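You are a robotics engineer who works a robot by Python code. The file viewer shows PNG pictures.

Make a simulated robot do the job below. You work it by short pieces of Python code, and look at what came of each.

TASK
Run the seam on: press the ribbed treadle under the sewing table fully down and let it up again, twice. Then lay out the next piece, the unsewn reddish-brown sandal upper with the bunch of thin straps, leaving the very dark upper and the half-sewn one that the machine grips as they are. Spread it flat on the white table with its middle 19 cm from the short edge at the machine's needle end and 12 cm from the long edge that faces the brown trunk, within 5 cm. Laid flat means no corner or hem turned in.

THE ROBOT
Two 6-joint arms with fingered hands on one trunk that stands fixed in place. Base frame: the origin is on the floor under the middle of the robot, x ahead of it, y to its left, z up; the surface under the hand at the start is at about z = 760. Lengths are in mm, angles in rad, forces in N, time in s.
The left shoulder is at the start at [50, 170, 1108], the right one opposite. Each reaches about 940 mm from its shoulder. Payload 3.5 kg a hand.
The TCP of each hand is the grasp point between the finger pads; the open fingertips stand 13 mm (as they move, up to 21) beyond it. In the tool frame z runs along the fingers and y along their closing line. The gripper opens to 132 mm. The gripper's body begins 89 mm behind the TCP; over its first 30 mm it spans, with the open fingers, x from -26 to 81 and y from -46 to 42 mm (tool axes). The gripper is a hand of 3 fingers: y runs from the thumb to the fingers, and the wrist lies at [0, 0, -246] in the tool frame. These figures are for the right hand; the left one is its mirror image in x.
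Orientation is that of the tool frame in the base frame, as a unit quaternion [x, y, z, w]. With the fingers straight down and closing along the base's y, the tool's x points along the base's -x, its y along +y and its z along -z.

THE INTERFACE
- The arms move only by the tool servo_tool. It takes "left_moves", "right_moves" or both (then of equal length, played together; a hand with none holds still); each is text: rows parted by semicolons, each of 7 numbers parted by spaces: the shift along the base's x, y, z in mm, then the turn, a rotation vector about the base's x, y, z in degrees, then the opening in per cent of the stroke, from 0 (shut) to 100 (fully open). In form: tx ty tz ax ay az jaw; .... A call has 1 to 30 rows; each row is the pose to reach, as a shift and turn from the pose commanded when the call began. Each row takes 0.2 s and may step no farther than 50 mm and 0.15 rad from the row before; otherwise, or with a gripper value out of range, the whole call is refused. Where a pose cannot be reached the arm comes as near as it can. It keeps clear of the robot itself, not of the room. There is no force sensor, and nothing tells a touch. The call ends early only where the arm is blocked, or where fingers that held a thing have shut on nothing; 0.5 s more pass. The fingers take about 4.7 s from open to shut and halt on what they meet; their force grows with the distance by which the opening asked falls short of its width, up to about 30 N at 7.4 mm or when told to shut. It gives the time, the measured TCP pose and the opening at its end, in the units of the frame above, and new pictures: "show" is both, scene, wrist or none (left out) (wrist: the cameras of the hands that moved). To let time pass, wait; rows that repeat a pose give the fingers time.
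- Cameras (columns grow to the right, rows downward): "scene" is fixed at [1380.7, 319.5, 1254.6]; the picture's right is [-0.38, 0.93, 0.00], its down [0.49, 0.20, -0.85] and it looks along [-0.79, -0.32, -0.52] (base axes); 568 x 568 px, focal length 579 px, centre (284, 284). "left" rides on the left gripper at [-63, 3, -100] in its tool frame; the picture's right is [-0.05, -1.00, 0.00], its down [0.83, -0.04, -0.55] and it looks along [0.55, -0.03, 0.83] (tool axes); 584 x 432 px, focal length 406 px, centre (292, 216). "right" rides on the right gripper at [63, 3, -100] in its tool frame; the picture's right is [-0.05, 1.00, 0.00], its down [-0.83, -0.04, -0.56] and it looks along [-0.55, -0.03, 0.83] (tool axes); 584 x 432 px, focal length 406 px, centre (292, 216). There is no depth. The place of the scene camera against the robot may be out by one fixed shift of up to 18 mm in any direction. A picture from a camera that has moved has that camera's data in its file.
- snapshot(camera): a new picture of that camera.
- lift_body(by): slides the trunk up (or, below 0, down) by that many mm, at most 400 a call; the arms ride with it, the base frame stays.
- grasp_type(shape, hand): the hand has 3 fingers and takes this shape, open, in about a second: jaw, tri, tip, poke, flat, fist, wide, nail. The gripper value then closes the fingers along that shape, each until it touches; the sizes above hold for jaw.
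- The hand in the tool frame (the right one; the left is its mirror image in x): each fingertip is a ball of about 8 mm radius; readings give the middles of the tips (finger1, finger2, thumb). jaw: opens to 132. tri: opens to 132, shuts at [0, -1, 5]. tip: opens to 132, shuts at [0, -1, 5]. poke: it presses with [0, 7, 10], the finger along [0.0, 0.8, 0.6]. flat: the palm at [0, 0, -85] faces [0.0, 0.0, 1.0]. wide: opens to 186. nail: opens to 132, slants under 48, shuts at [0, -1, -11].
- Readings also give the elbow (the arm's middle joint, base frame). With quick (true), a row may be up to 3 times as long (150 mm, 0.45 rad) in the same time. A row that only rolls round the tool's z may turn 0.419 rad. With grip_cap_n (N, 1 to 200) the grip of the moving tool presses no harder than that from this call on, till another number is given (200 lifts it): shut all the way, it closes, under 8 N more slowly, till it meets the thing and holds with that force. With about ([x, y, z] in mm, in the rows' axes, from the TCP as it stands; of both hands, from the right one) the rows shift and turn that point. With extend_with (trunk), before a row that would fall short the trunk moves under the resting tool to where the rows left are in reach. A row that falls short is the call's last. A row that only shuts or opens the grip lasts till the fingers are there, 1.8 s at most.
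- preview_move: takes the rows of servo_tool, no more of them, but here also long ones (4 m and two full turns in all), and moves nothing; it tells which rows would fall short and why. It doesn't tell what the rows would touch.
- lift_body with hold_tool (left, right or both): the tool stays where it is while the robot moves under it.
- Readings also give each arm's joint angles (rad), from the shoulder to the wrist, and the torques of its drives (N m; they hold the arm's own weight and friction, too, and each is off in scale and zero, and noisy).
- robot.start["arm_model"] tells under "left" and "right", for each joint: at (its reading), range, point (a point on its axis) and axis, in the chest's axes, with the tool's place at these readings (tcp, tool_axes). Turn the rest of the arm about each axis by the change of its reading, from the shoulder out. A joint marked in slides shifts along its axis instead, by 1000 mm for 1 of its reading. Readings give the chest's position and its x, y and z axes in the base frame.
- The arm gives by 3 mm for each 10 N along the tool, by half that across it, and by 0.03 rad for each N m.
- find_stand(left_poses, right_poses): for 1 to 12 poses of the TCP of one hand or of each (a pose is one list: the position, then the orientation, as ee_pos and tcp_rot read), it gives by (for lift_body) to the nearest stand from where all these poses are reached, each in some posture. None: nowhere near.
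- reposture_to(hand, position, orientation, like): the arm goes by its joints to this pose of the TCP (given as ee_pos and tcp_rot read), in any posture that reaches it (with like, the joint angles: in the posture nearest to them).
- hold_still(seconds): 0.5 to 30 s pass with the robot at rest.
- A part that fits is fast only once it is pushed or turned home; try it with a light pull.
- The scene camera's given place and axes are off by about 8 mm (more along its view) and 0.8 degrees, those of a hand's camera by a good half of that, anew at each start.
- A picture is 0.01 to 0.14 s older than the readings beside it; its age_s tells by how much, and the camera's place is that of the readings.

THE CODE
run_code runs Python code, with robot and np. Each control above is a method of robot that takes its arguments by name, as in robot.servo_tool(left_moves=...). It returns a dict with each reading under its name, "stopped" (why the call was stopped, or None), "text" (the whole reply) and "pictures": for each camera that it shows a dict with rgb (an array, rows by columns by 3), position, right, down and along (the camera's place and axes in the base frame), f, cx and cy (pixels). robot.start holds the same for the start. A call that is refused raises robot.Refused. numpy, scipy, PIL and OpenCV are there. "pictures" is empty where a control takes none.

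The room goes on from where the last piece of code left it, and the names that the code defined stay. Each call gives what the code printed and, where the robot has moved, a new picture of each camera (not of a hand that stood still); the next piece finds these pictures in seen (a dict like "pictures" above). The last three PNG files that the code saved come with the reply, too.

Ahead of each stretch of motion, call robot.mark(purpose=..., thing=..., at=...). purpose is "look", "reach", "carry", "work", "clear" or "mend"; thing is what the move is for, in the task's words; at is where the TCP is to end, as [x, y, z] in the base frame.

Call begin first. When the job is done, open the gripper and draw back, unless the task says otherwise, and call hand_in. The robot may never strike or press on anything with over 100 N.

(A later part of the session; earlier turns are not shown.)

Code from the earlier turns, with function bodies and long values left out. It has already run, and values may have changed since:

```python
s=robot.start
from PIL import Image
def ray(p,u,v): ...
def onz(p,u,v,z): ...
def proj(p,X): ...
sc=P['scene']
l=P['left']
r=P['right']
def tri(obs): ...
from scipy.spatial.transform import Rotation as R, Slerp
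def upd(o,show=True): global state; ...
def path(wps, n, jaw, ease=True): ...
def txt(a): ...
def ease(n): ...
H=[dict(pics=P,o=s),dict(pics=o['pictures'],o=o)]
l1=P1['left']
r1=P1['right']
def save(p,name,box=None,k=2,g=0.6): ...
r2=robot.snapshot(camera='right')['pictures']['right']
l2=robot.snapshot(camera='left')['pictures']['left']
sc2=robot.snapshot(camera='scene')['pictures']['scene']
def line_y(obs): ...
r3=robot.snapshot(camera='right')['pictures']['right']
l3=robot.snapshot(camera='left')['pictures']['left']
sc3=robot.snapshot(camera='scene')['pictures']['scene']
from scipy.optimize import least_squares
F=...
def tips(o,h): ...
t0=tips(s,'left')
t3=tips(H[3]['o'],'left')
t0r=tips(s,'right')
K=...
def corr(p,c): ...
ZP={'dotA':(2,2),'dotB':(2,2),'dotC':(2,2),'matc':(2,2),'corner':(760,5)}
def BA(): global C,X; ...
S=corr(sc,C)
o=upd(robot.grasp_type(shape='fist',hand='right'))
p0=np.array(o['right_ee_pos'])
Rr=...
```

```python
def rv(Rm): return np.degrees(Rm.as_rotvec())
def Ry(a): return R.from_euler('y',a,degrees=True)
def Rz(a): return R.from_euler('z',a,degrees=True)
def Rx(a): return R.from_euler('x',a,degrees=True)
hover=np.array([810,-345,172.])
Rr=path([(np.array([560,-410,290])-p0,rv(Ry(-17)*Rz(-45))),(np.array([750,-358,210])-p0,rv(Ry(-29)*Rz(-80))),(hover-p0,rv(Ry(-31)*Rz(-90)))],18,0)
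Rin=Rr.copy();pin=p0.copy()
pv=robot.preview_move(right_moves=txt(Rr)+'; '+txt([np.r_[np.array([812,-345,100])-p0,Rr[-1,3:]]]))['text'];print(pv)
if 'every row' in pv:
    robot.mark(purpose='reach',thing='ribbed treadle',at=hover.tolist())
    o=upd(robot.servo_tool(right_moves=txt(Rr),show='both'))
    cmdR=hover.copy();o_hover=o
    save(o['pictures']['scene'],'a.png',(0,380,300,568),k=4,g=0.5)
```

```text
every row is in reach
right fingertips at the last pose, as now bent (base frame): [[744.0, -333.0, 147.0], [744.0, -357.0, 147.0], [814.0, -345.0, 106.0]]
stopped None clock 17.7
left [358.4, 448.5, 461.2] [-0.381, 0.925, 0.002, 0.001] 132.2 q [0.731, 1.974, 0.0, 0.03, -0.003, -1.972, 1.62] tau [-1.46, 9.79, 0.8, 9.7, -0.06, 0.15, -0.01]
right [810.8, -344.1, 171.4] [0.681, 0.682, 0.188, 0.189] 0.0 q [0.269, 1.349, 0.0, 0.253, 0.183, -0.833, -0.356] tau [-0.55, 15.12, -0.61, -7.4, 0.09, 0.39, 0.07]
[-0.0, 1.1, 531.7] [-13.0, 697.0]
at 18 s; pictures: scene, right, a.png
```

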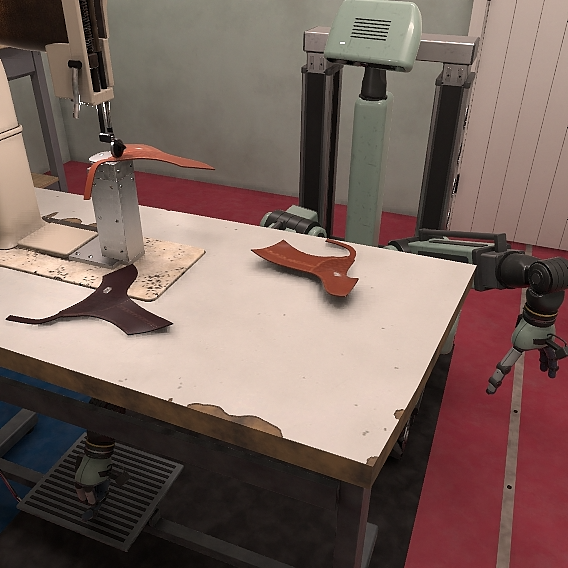

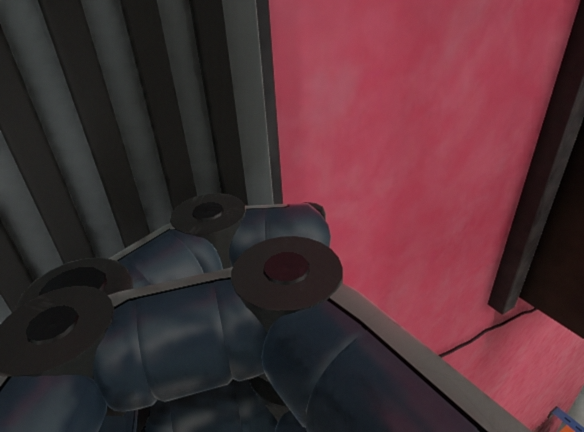

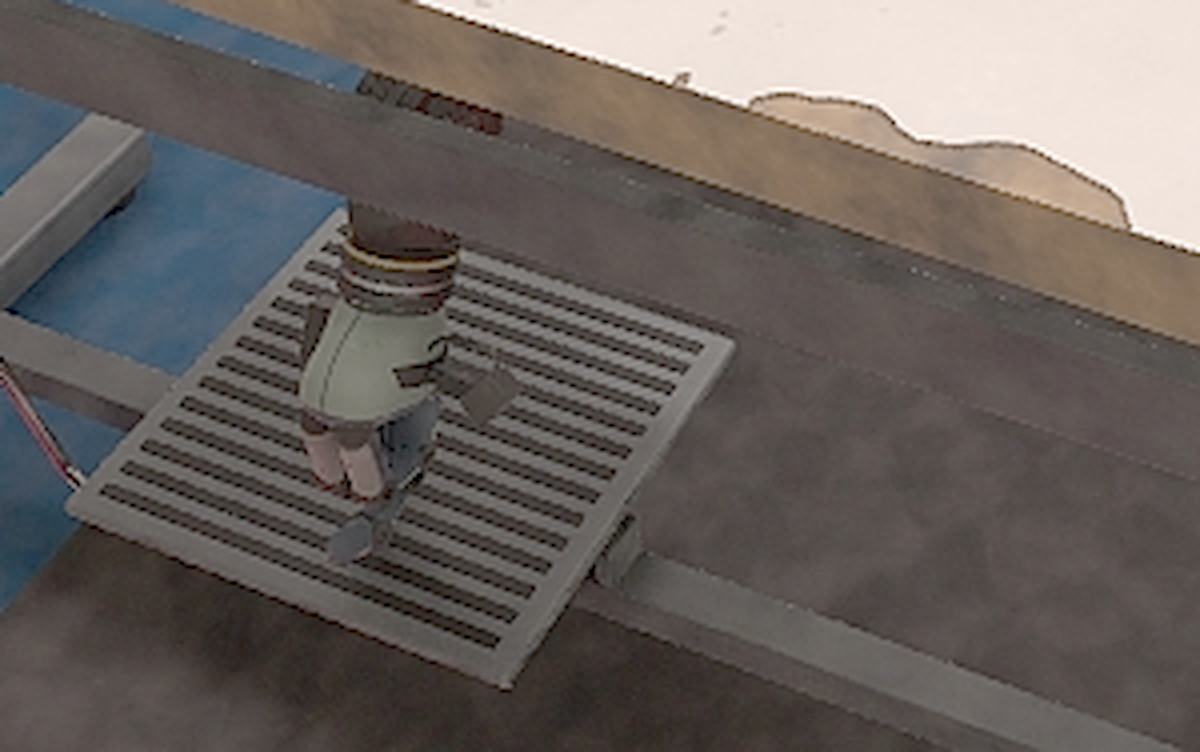

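```python
from scipy.ndimage import map_coordinates, gaussian_filter
def projN(p,Xs):
    q=Xs-p['position'];z=q@p['along']
    return np.c_[p['cx']+p['f']*(q@p['right'])/z,p['cy']+p['f']*(q@p['down'])/z]
def samp(g,uv): return map_coordinates(g,[uv[:,1]-.5,uv[:,0]-.5],order=1)
gx,gy=np.meshgrid(np.arange(578,822,2.),np.r_[np.arange(-275,-236,3.),np.arange(-532,-500,3.)])
G=np.c_[gx.ravel(),gy.ravel(),np.full(gx.size,147.)]
ref=samp(gaussian_filter(sc3['rgb'].mean(2),.6),projN(S,G))
def tilt(p):
    g=gaussian_filter(p['rgb'].mean(2),.6);best=[]
    for px in (692,698,704,710,716):
      for pz in (120,130,140):
        pv=np.array([px,0,pz])
        for a in np.arange(-5,28,.25):
            v=samp(g,projN(S,Ry(a).apply(G-pv)+pv));best.append((np.corrcoef(v,ref)[0,1],a,px,pz))
    return [round(float(x),2) for x in max(best)]
def press(dz,n,dx=0):
    global cmdR,o
    u=ease(n) if n>2 else np.arange(1,n+1)/n
    o=robot.servo_tool(right_moves=txt(np.c_[dx*u,0*u,dz*u,np.zeros((n,4))]),show='both')
    cmdR=cmdR+[dx,0,dz]
    print('stopped',o['stopped'],'cmd',cmdR,'pos',o['right_ee_pos'],o['right_tcp_rot'],'\n tau',o['right_joint torques'],'thumb',o['right_fingertips'][2],'tilt',tilt(o['pictures']['scene']))
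    save(o['pictures']['scene'],'a.png',(0,380,300,568),k=4,g=0.5)
print(tilt(o_hover['pictures']['scene']),o_hover['right_fingertips'])
robot.mark(purpose='work',thing='ribbed treadle',at=[810,-345,125])
press(-34,6)
```

```text
[0.9, 0.0, 716.0, 140.0] [[11.5, -33.6, -78.8], [-12.0, -33.9, -78.9], [-0.2, 1.6, -12.9]]
stopped None cmd [ 810. -345.  138.] pos [812.1, -344.3, 145.8] [0.682, 0.682, 0.187, 0.189] 
 tau [1.9, 3.56, -0.84, -1.73, -0.78, -0.73, 0.0] thumb [0.1, 3.7, -7.6] tilt [0.91, 7.75, 704.0, 130.0]
at 20 s; pictures: scene, right, a.png
```

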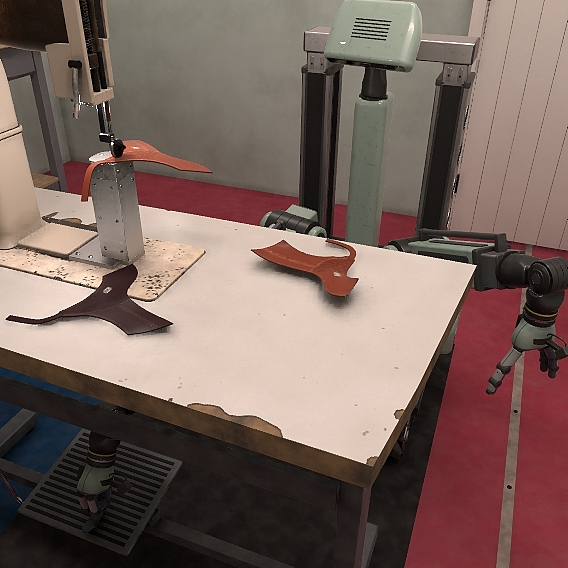

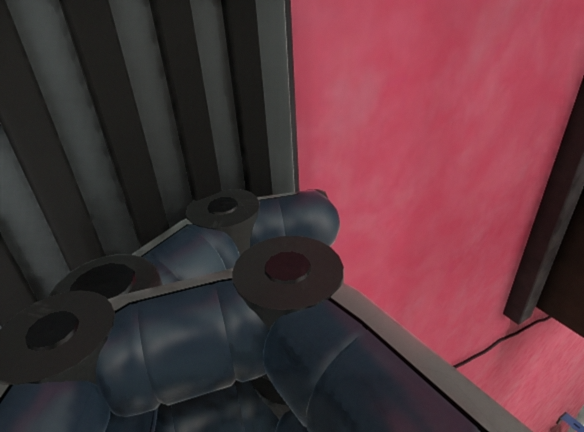

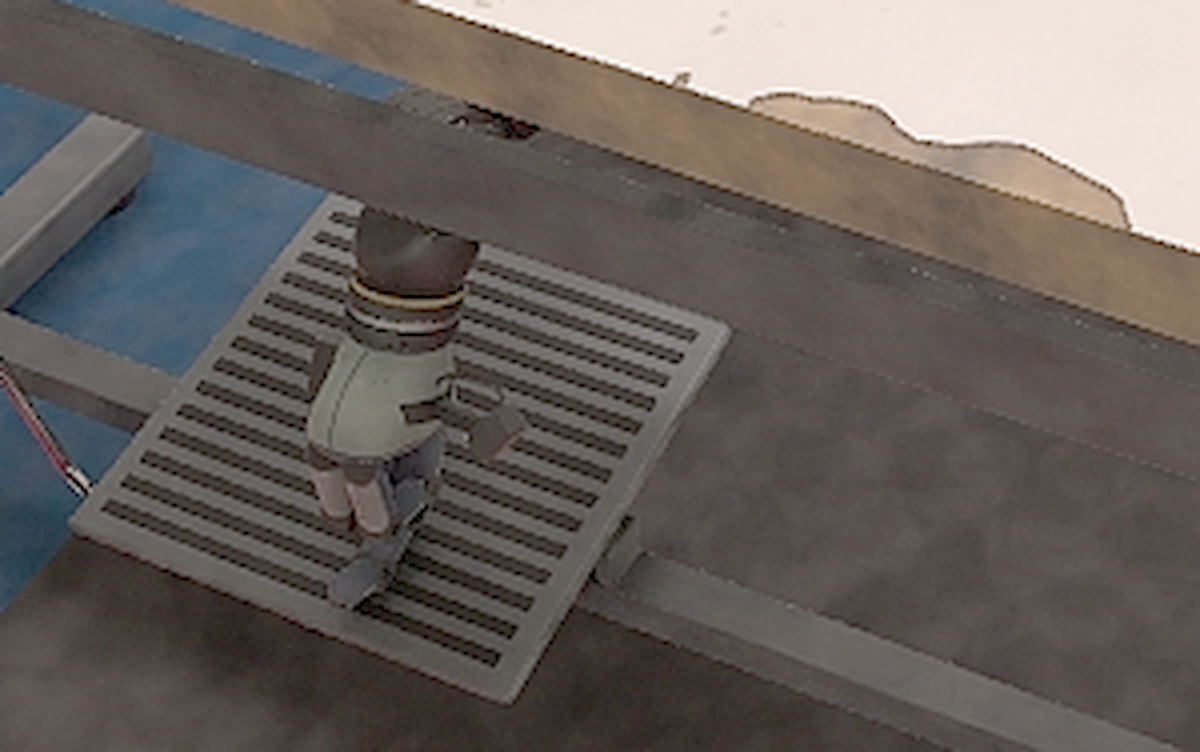

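```python
press(-10,2)
```

```text
stopped None cmd [ 810. -345.  128.] pos [810.4, -345.1, 136.4] [0.682, 0.681, 0.188, 0.19] 
 tau [0.55, 2.5, -0.54, -1.11, -0.49, -1.02, 0.06] thumb [0.5, 10.0, -9.5] tilt [0.89, 10.75, 716.0, 120.0]
at 25 s; pictures: scene, right, a.png
```

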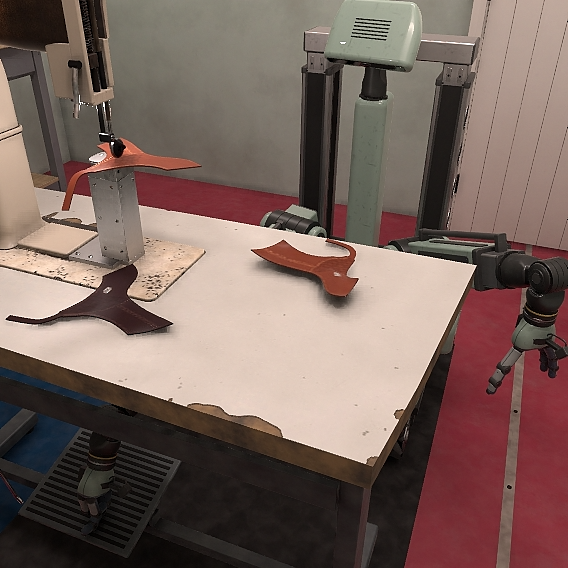

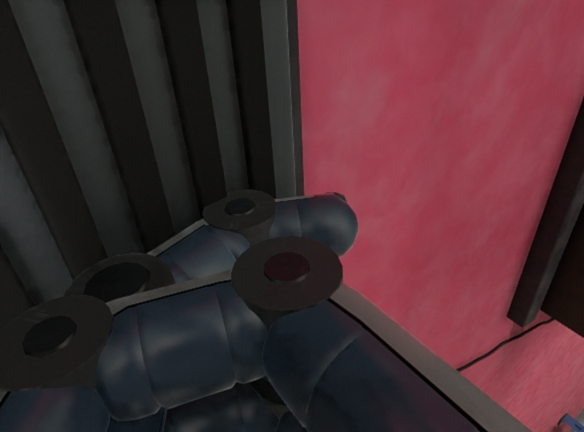

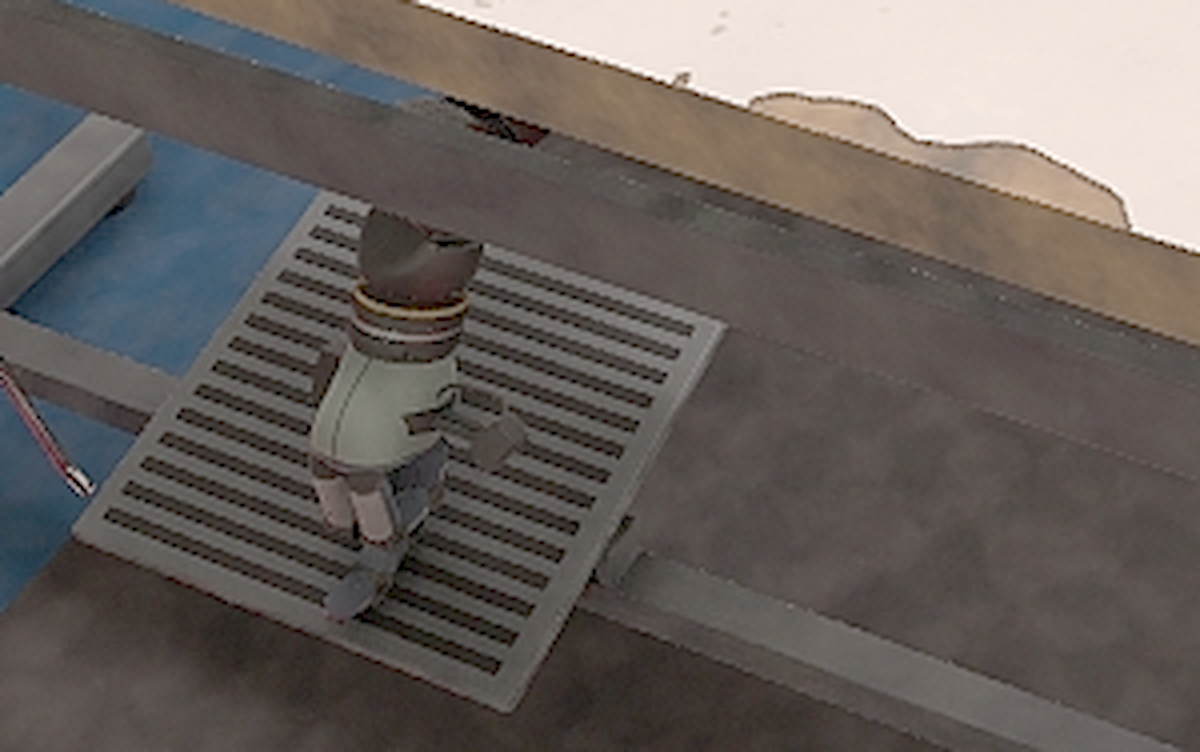

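```python
log=[];give=8.4
for i in range(3):
    dz=-min(15,23-give)
    o=robot.servo_tool(right_moves='0 0 %.1f 0 0 0 0'%dz,show='scene');cmdR=cmdR+[0,0,dz]
    give=o['right_ee_pos'][2]-cmdR[2];log.append((cmdR.copy(),o))
    if give>13.5 or o['stopped']: break
up=170-(cmdR[2] if not o['stopped'] else o['right_ee_pos'][2])
o=robot.servo_tool(right_moves='0 0 %.1f 0 0 0 0; 0 0 %.1f 0 0 0 0'%(min(49,up*.65),up),show='both');cmdR[2]=170
log.append((cmdR.copy(),o))
for c_,x in log: print(x['clock'],x['stopped'],c_,x['right_ee_pos'],x['right_joint torques'],x['right_fingertips'][2],tilt(x['pictures']['scene']))
def strip(ps,box,k,name,g=.6):
    a=np.hstack([p['rgb'][box[1]:box[3],box[0]:box[2]] for p in ps]);save(dict(rgb=a),name,k=k,g=g)
strip([x['pictures']['scene'] for _,x in log],(0,410,200,568),2.5,'a.png',.5)
strip([sc3]+[x['pictures']['scene'] for _,x in log],(40,100,230,240),2.2,'b.png',.8)
```

```text
27.9 None [ 810.  -345.   113.4] [810.5, -345.5, 130.6] [0.02, -7.97, -0.68, 5.1, -0.84, -2.28, 0.03] [-0.2, 11.6, -11.3] [0.87, 13.5, 716.0, 120.0]
29.4 None [ 810. -345.  170.] [809.7, -346.9, 171.0] [0.64, 15.99, -0.86, -7.26, 0.22, 0.36, -0.01] [-0.3, 0.9, -9.1] [0.9, 0.0, 716.0, 140.0]
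at 29 s; pictures: scene, right, a.png, b.png
```

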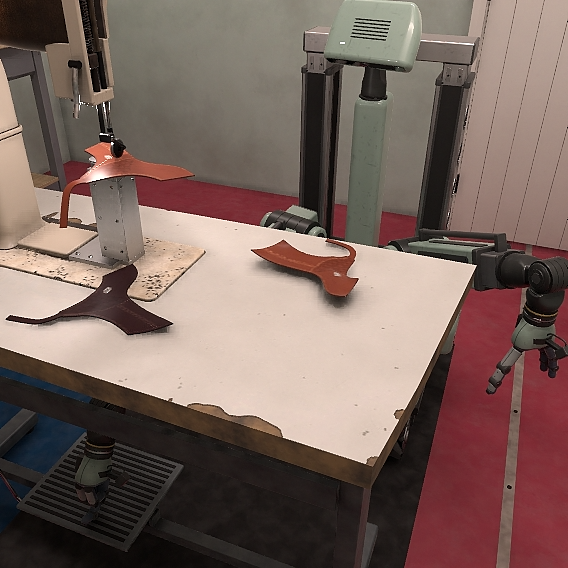

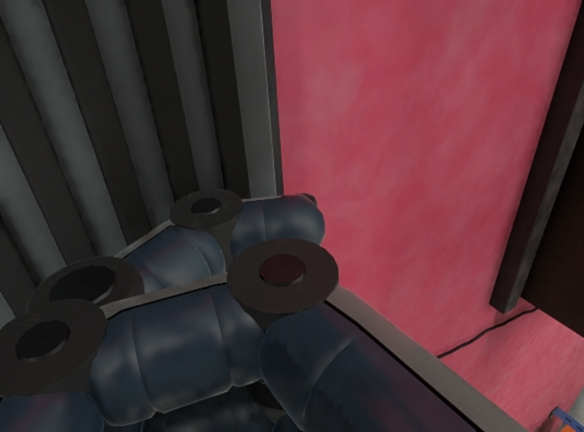

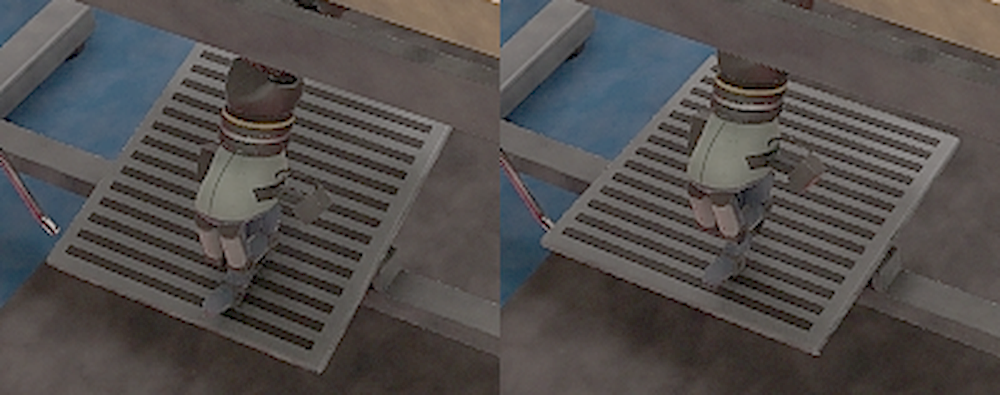

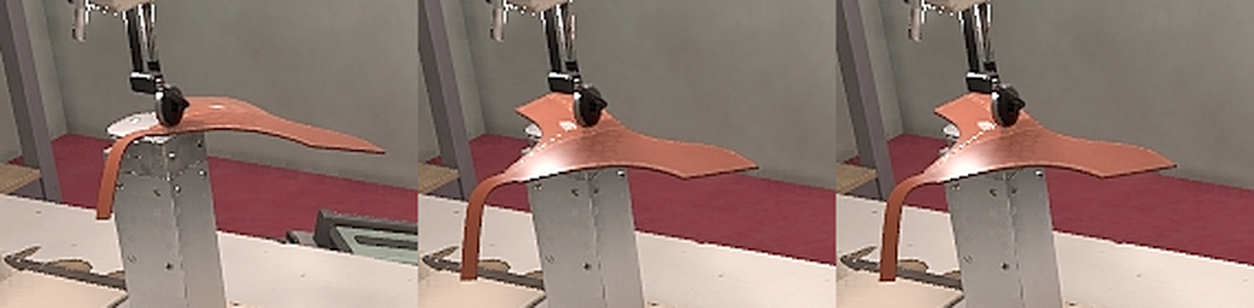

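```python
a_,b_=log[0][1]['pictures']['scene'],log[1][1]['pictures']['scene']
def redmask(p):
    g=p['rgb'].astype(float);return (g[...,0]>1.45*g[...,1])&(g[...,1]>1.1*g[...,2])&(g[...,0]>80)
for p in (sc3,a_,b_):
    m=redmask(p)[130:235,50:225];yy,xx=np.nonzero(m);print(m.sum(),round(xx.mean()+50,2),round(yy.mean()+130,2))
strip([sc3,b_],(50,115,225,235),4.4,'a.png',.8)
print(onz(S,138.5,148.5,943),onz(S,108,157.3,943),onz(S,117.5,157,943))
```

```text
1125 140.92 161.54
2034 121.9 170.64
2020 122.18 170.59
[ 627.  -221.5  943. ] [ 679.6 -241.6  943. ] [ 672.9 -229.   943. ]
at 29 s; pictures: a.png
```

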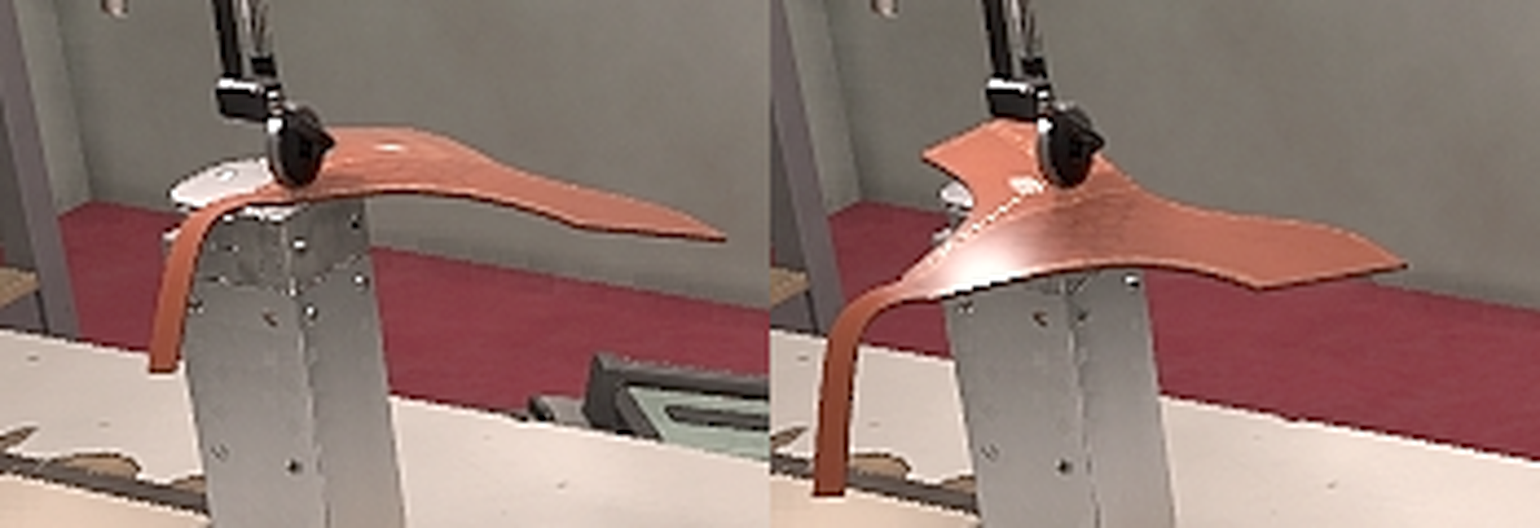

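```python
robot.mark(purpose='work',thing='ribbed treadle',at=[810,-345,130])
o1=robot.servo_tool(right_moves='; '.join('0 0 %.1f 0 0 0 0'%z for z in(-15,-34,-49,-58.5)),show='scene')
up=58.5 if not o1['stopped'] else 170-o1['right_ee_pos'][2]
robot.mark(purpose='clear',thing='ribbed treadle',at=[810,-345,170])
o=robot.servo_tool(right_moves='0 0 %.1f 0 0 0 0; 0 0 %.1f 0 0 0 0; 0 0 %.1f 0 0 0 0'%(up*.42,up*.8,up),show='both')
for x in (o1,o): print(x['clock'],x['stopped'],x['right_ee_pos'],x['right_joint torques'],x['right_fingertips'][2],tilt(x['pictures']['scene']))
strip([a_,o1['pictures']['scene'],o['pictures']['scene']],(0,410,200,568),2.5,'a.png',.5)
strip([b_,o1['pictures']['scene'],o['pictures']['scene']],(50,115,225,235),3,'b.png',.8)
```

```text
30.9 None [810.2, -345.1, 130.8] [-0.15, -11.86, -0.73, 6.96, -0.73, -2.21, -0.02] [-0.1, 11.9, -14.8] [0.87, 13.5, 716.0, 120.0]
32.6 None [809.7, -344.6, 169.6] [0.02, 15.82, -0.8, -7.3, 0.19, 0.42, -0.01] [0.9, 1.8, -9.8] [0.9, 0.25, 710.0, 120.0]
at 33 s; pictures: scene, a.png, b.png
```

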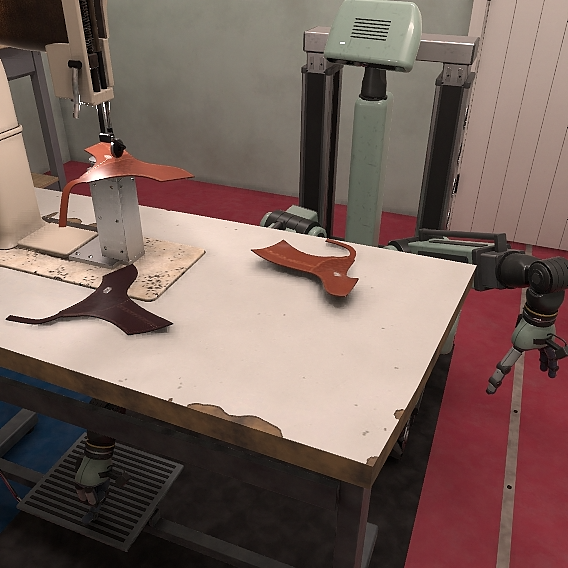

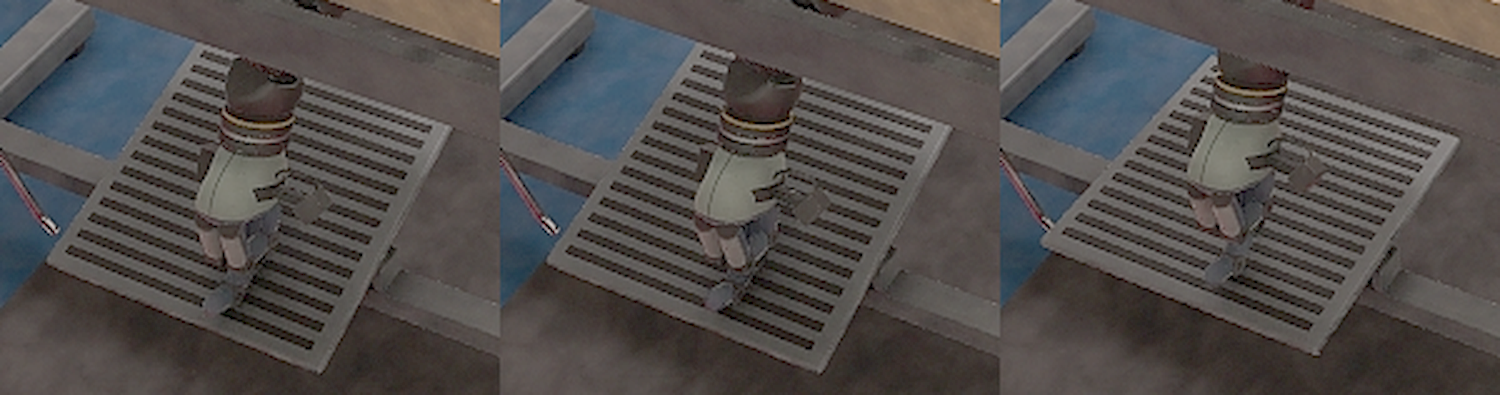

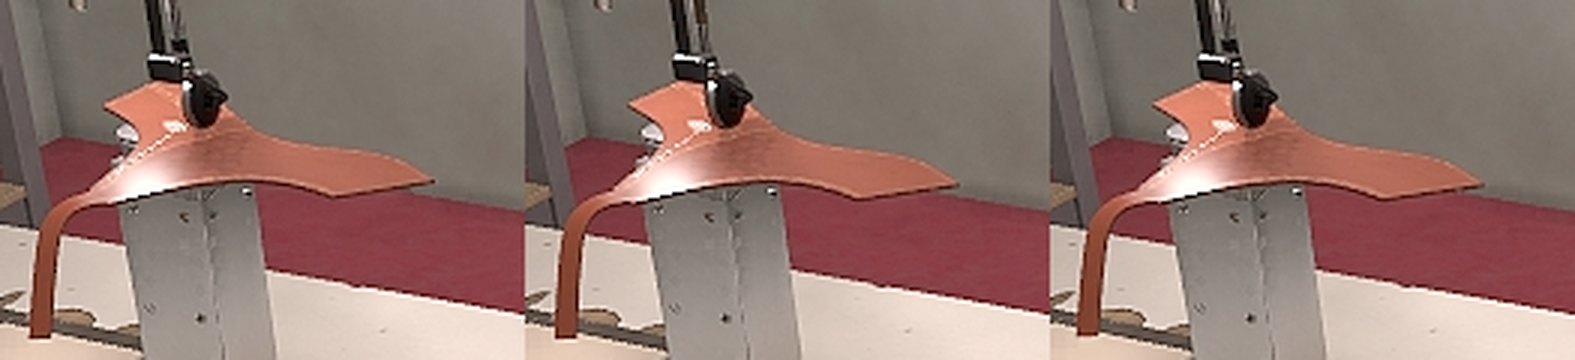

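```python
p0=np.array(o['right_ee_pos']);R0=Ry(-31)*Rz(-90)
rel=lambda t: rv(Ry(-t)*Rz(-90)*R0.inv())
Rr=path([(np.array([750,-358,210])-p0,rel(29)),(np.array([560,-410,280])-p0,rel(17)),(np.array([340,-478,370])-p0,rel(0))],17,0)
pv=robot.preview_move(right_moves=txt(Rr))['text'];print(pv)
if 'every row' in pv:
    robot.mark(purpose='clear',thing='ribbed treadle',at=[340,-478,370])
    o=upd(robot.servo_tool(right_moves=txt(Rr)))
    if not o['stopped'] and o['right_ee_pos'][0]<350:
        robot.mark(purpose='reach',thing='unsewn reddish-brown sandal upper',at=[358,448,861])
        o=upd(robot.lift_body(by=400))
def top(p,z=762,xr=(440,980),yr=(-150,340),k=2):
    q=corr(p,C);xs=np.arange(xr[1],xr[0],-1/k);ys=np.arange(yr[1],yr[0],-1/k)
    XX,YY=np.meshgrid(xs,ys,indexing='ij');uv=projN(q,np.c_[XX.ravel(),YY.ravel(),np.full(XX.size,z)])
    a=np.stack([samp(p['rgb'][...,i].astype(float),uv) for i in range(3)],1).reshape(*XX.shape,3).astype(np.uint8).copy()
    import cv2
    for x in range(0,1200,50):
        if xr[0]<x<xr[1]: yy=int((xr[1]-x)*k);cv2.line(a,(0,yy),(a.shape[1],yy),(0,120,255),1);cv2.putText(a,str(x),(2,yy-2),0,.5,(0,0,255),1)
    for y in range(-600,600,50):
        if yr[0]<y<yr[1]: xx=int((yr[1]-y)*k);cv2.line(a,(xx,0),(xx,a.shape[0]),(0,120,255),1);cv2.putText(a,str(y),(xx+2,14),0,.5,(0,0,255),1)
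    return a
ims=[robot.snapshot(camera='scene')['pictures']['scene'] for i in range(4)]
sc4=dict(ims[0]);sc4['rgb']=np.mean([p['rgb'] for p in ims],0).astype(np.uint8);sc4['cam']='s'
Image.fromarray(top(sc4,765)).save('a.png');save(sc4,'b.png',(230,215,390,325),k=8,g=.9)
```

```text
every row is in reach
right fingertips at the last pose, as now bent (base frame): [[308.0, -467.0, 454.0], [308.0, -491.0, 454.0], [342.0, -479.0, 380.0]]
stopped None clock 36.6
left [358.8, 448.3, 461.4] [-0.381, 0.925, 0.002, 0.001] 132.2 q [0.731, 1.974, 0.0, 0.031, -0.003, -1.972, 1.621] tau [-1.35, 9.9, 0.8, 9.17, -0.03, 0.13, -0.03]
right [340.0, -478.6, 370.4] [0.706, 0.708, 0.001, 0.0] 0.0 q [0.817, 1.77, 0.0, 0.012, 0.003, -1.77, -0.817] tau [0.14, 9.84, -0.66, 3.56, -0.11, -0.21, 0.0]
[0.1, 0.8, 529.3] [-13.0, 697.0]
stopped None clock 41.9
left [359.0, 448.0, 860.2] [-0.381, 0.925, 0.002, 0.001] 132.2 q [0.731, 1.974, 0.0, 0.031, -0.003, -1.97, 1.62] tau [-1.27, 9.31, 0.97, 9.49, -0.04, 0.16, -0.07]
right [340.0, -479.0, 769.3] [0.706, 0.708, 0.001, 0.0] 0.0 q [0.817, 1.77, 0.0, 0.012, 0.002, -1.77, -0.819] tau [0.12, 8.63, -0.71, 3.2, -0.02, -0.1, 0.03]
[0.2, -0.7, 929.8] [-413.0, 297.0]
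at 42 s; pictures: scene, right, left, a.png, b.png
```

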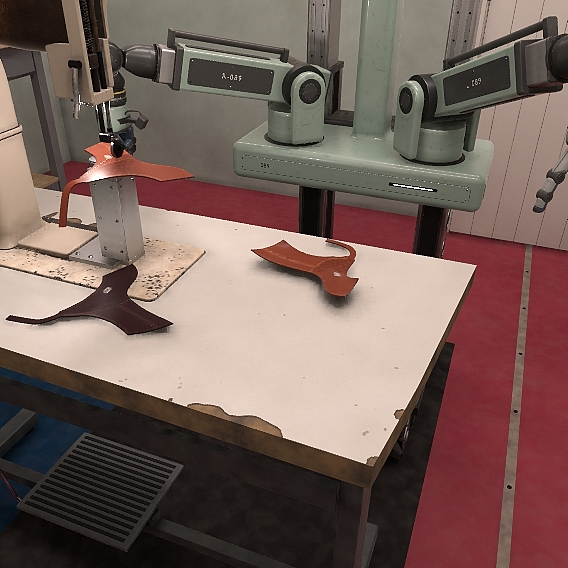

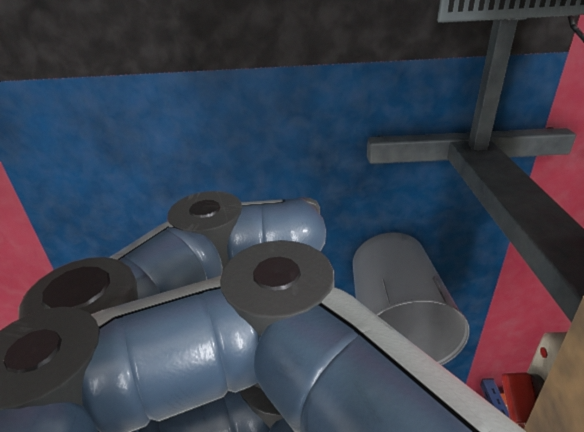

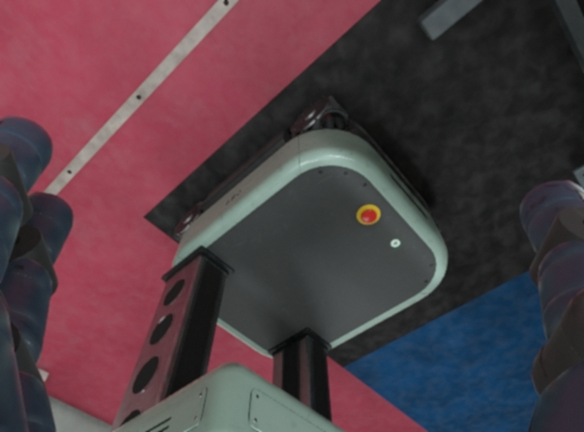

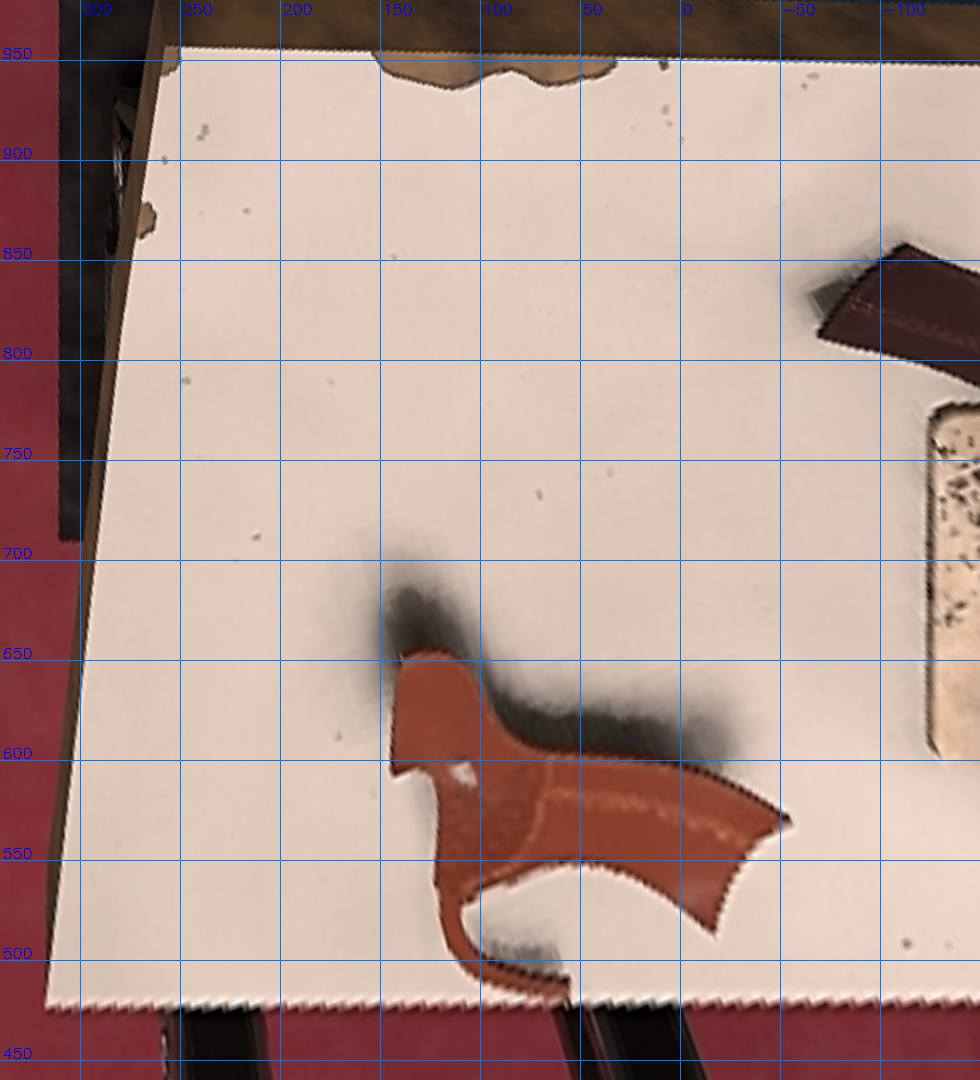

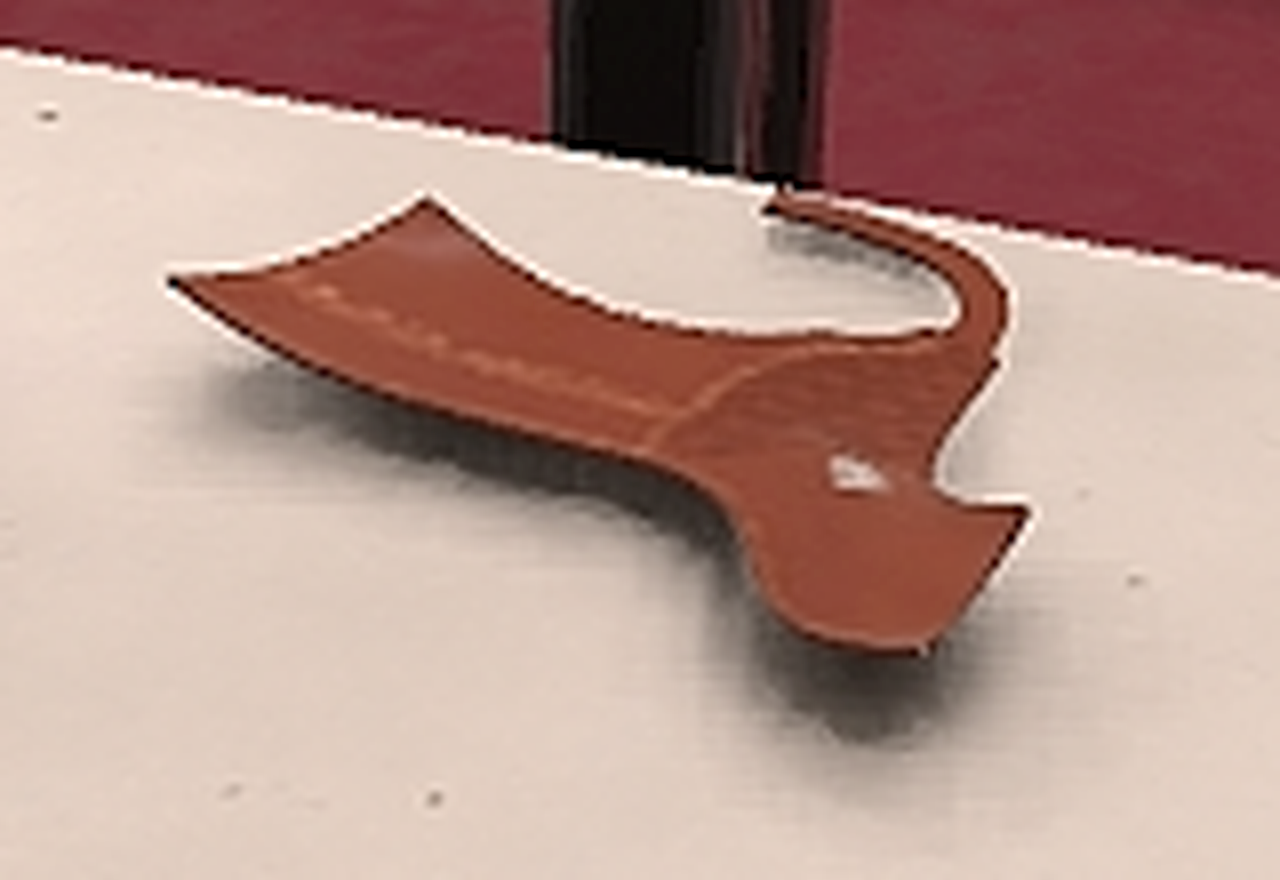

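```python
p0=np.array(o['left_ee_pos']);Q0=R.from_quat([0,1,0,0]);Rc=R.from_quat(o['left_tcp_rot'])
rel=lambda Rm: rv(Rm*Q0*Rc.inv())
hov=np.array([595,68,895.])
Lr=path([(np.array([505,290,888])-p0,rel(Ry(-11)*Rz(24))),(hov-p0,rel(Ry(-22)))],14,80)
pv=robot.preview_move(left_moves=txt(Lr))['text'];print(pv)
if 'every row' in pv:
    robot.mark(purpose='reach',thing='unsewn reddish-brown sandal upper',at=hov.tolist())
    o=upd(robot.servo_tool(left_moves=txt(Lr),show='both'))
    l5=robot.snapshot(camera='left')['pictures']['left'];l5['cam']='l';o5=o;sc5=o['pictures']['scene'];sc5['cam']='s'
    save(l5,'a.png',k=2.5,g=.9);Image.fromarray(top(l5,765,xr=(440,740),yr=(-100,220),k=3)).save('b.png')
```

```text
every row is in reach
left fingertips at the last pose, as now bent (base frame): [[607.0, 142.0, 895.0], [585.0, 142.0, 887.0], [596.0, -7.0, 893.0]]
stopped None clock 45.3
left [595.2, 67.7, 896.0] [0.0, 0.982, -0.002, 0.189] 102.8 q [-0.222, 1.969, 0.0, 0.084, -0.08, -1.595, 1.777] tau [-1.83, 10.97, 0.77, 9.13, -0.07, 0.58, -0.06]
right [340.1, -479.2, 769.8] [0.706, 0.708, 0.001, 0.0] 0.0 q [0.817, 1.772, 0.0, 0.012, 0.002, -1.772, -0.819] tau [0.08, 9.63, -0.67, 3.49, -0.01, -0.18, 0.03]
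[0.2, -0.9, 929.9] [-413.0, 297.0]
at 45 s; pictures: scene, left, a.png, b.png
```

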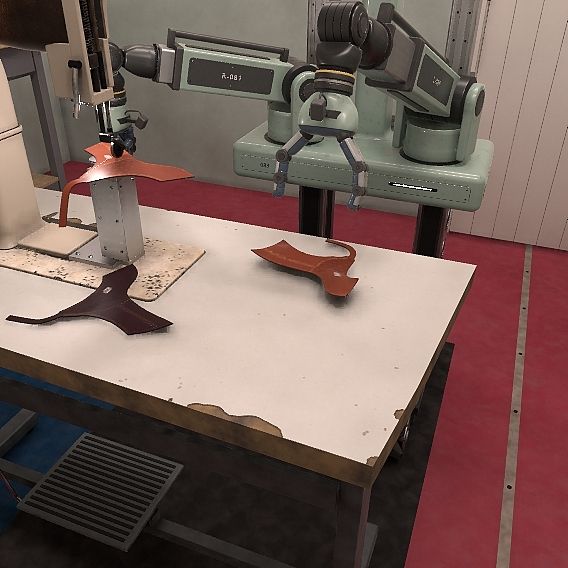

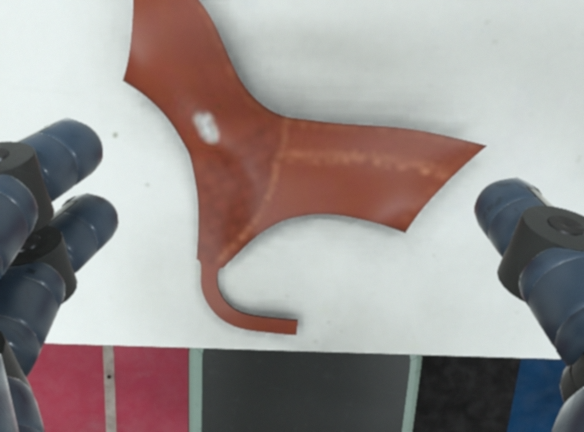

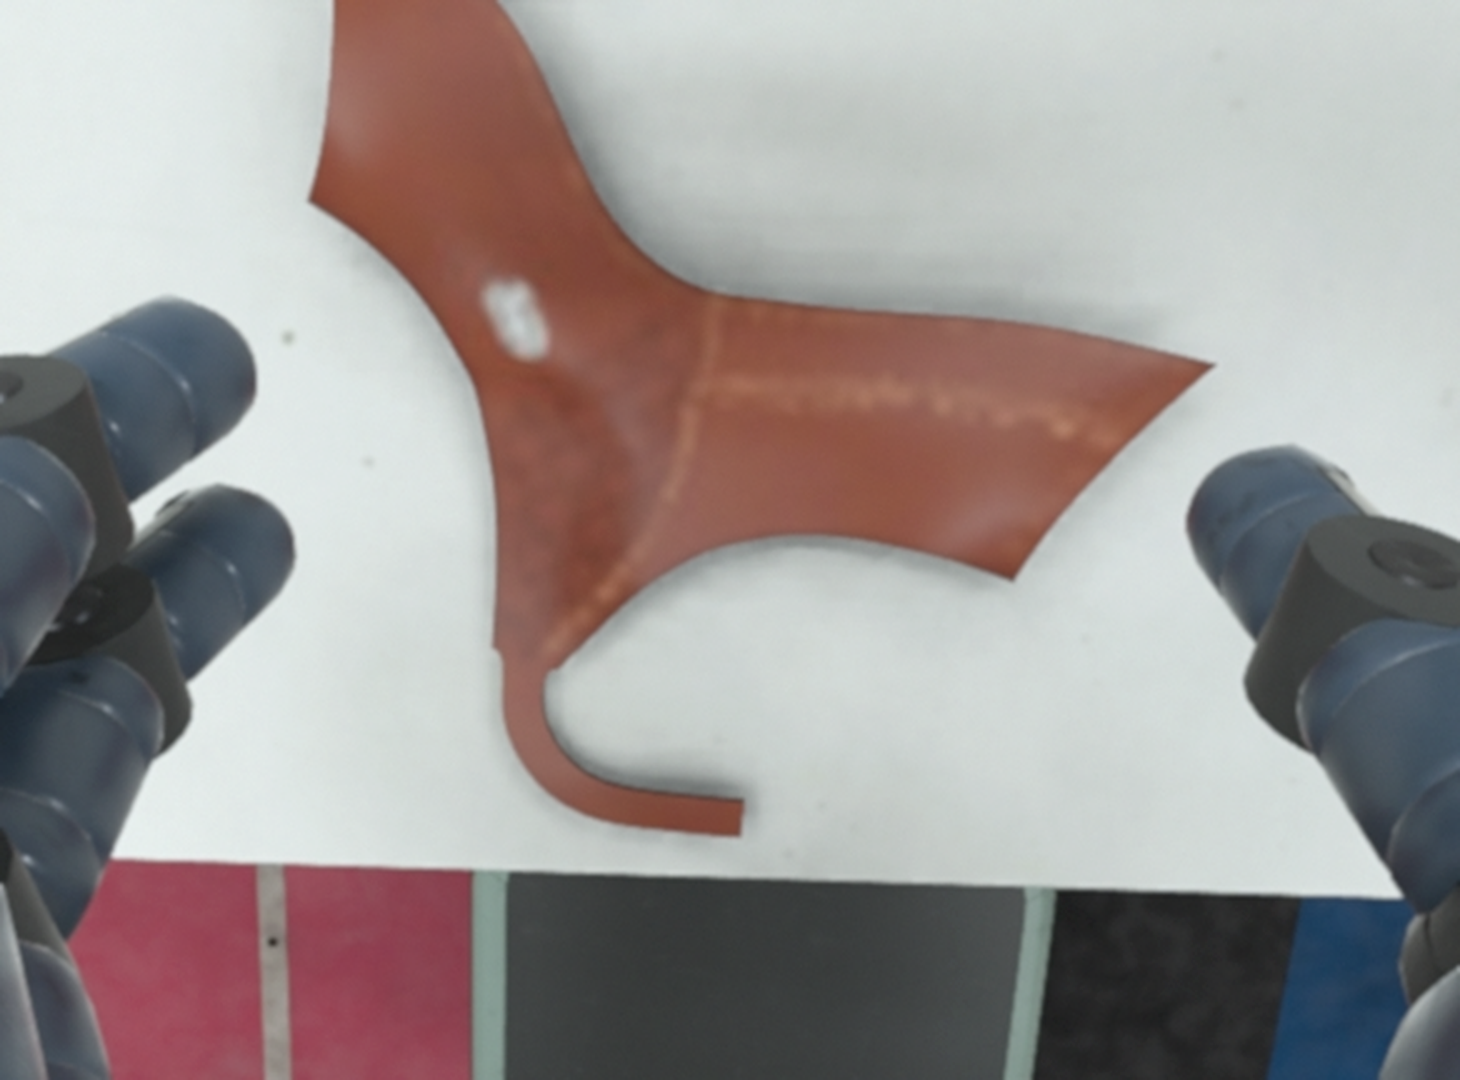

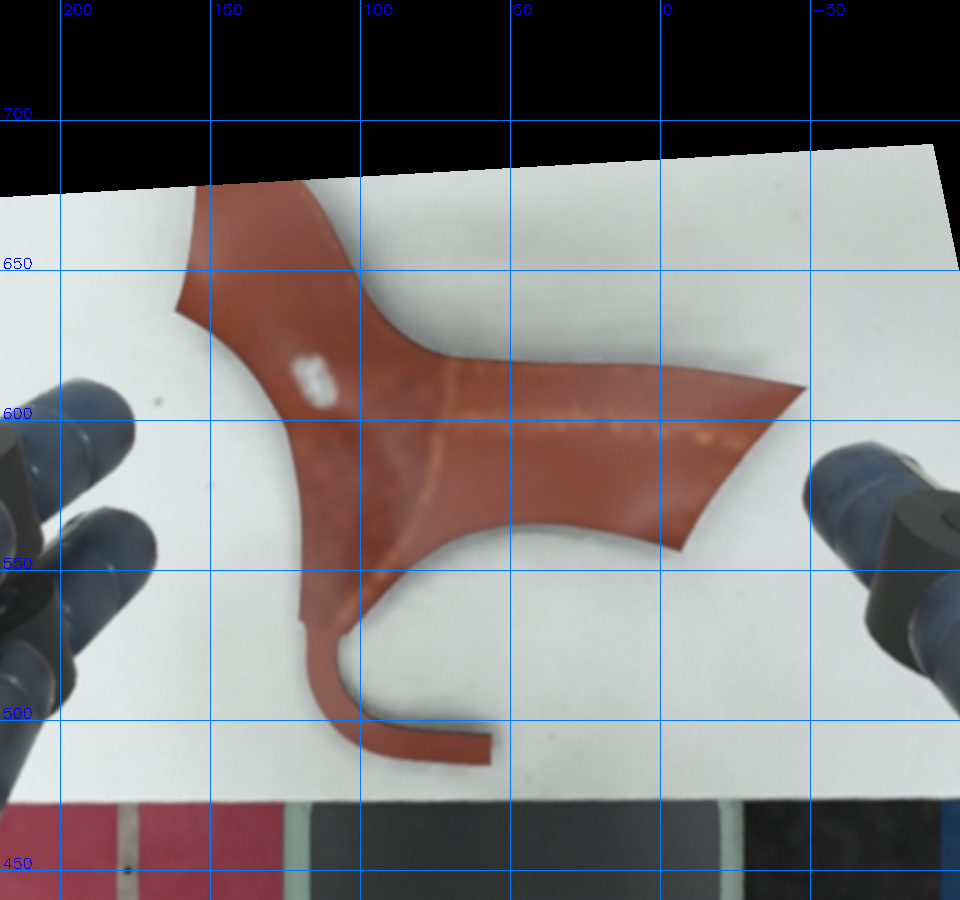

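```python
def B(u,v): return (sc4,230+u/8,215+v/8)
def A5(u,v): return (l5,u/2.5,v/2.5)
F.update({'pA':[B(165,280),A5(1216,365)],'pB':[B(430,196),A5(1014,581)],'pC':[B(1033,511),A5(308,201)],
 'label':[B(858,473),A5(517,319)],'seamFar':[B(648,455),A5(718,294)],'seamT':[B(685,413),A5(700,388)],
 'notch':[B(1001,362),A5(494,650)],'sp1':[B(1135,581),A5(288,338)],'sp2':[B(1083,494),A5(368,462)],
 'strap':[B(762,209),A5(744,799),(l,417.5,31.5)]})
ZP['sp1']=(760,5);ZP['sp2']=(760,5)
print(o5['left_fingertips'])
BA()
S=corr(sc,C);L5=corr(l5,C)
t5=tips(o5,'left');print(projN(S,t5),projN(L5,t5)*2.5)
# outline heights: for points on the hand camera's outline find z where the scene's outline is met
import cv2
from scipy.ndimage import distance_transform_edt as edt
big=np.array(Image.fromarray(sc4['rgb']).resize((568*4,568*4),Image.BICUBIC)).astype(float)
m=(big[...,0]>1.55*big[...,1])&(big[...,1]>1.05*big[...,2]);sd=edt(m)-edt(~m)
for n,uv in dict(near1=(640,590),near2=(720,545),near3=(820,533),near4=(920,550),far1=(820,305),far2=(950,316),far3=(1080,335),farC=(610,220),farC2=(540,70),left1=(497,560),left2=(485,420),left3=(430,305),left4=(370,240)).items():
    zs=np.arange(755,800,.5);Xs=np.array([onz(L5,uv[0]/2.5,uv[1]/2.5,z) for z in zs]);v=samp(sd,projN(S,Xs)*4)
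    print(n,[Xs[i] for i in np.nonzero(np.diff(np.sign(v)))[0]])
save(sc5,'a.png',(260,130,390,230),k=8,g=.8)
```

```text
[[-12.0, 61.4, 5.0], [11.2, 61.3, 4.9], [-0.1, -61.2, 4.0]]
rms 0.4152113656759008
[-1.9  4.1  3.9] [-0.25, 0.97, 0.03]
[ 3.2 -0.2  2.4] [0.1, 0.28, 0.06]
[-0.6 -0.2  5.8] [-0.28, 0.06, -0.11]
n- [ 581.3 -528.   146.2] [1.2, 0.1, 0.8, 0.9]
n+ [ 581.7 -241.1  147.3] [0.2, 0.6, 0.3, 0.3]
f+ [ 814.6 -241.5  147. ] [0.8, 0.1, 0.9]
f- [ 816.  -528.8  147.2] [0.2, 0.6, 0.3]
corner [468.4 317.5 761.3] [0.6, 1.1, 0.3]
strap [495.1  56.8 767.4] [0.4, 1.0, 0.6]
dstrap [ 888.3 -296.7  764.2] [0.1, 0.2]
hole [ 670.6 -260.9  941.7] [0.2, 0.3]
scr1 [ 708.3 -311.9  774.8] [0.4, 0.4, 1.0]
scr2 [ 708.3 -286.1  774.9] [0.1, 0.5, 0.3]
matc [-349.   298.5    2.1] [0.1, 0.7, 0.7, 0.4, 0.7]
dotA [224.5 512.3   2. ] [0.1, 0.2, 0.2, 0.4]
dotB [-75.  514.8   2.1] [0.1, 0.2, 0.2, 0.1, 0.2]
estop [203.5  49.5 266.4] [0.1, 0.5, 0.1, 0.3]
dotC [-375.5  518.     1.6] [0.5, 0.5, 0.2]
pA [611.1 -37.2 789.1] [0.0, 0.0]
pB [562.6   2.4 793.2] [0.2, 0.3]
pC [634.1 153.9 789.7] [0.2, 0.3]
label [612.9 113.7 777.4] [0.0, 0.0]
seamFar [620.4  70.5 776.1] [1.1, 1.3]
seamT [599.7  72.9 775.2] [0.1, 0.2]
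notch [530.8 121.8 761.3] [0.0, 0.0]
sp1 [605.7 170.  761.3] [0.3, 0.4]
sp2 [577.2 152.  761.2] [0.2, 0.3]
[[352.7 206. ]
 [356.1 205.8]
 [278.5 192.6]] [[ 168.7  354.5]
 [ 218.3  535.5]
 [1263.4  509.5]]
near1 [array([550.8,  85. , 771. ])]
near2 [array([563.3,  66.5, 773.5])]
near3 [array([568.1,  43.6, 777.5])]
near4 [array([566.5,  21.3, 783.5])]
far1 [array([619.5,  46.6, 772. ])]
far2 [array([618.6,  17.5, 774.5])]
far3 [array([615.9, -10.4, 780. ])]
farC [array([635.1,  94.2, 774.5])]
farC2 [array([663.5, 108.8, 780.5])]
left1 [array([554.6, 120.8, 763. ]), array([559.4, 116.9, 782.5]), array([563.1, 113.9, 797.5])]
left2 [array([588.7, 124. , 762. ]), array([589.3, 122.9, 767. ]), array([592.6, 116.2, 798.5])]
left3 [array([614.9, 132.8, 777. ]), array([614.9, 130. , 787.5])]
left4 [array([628.2, 147. , 772.5]), array([627.6, 143.1, 784.5])]
at 45 s; pictures: a.png
```

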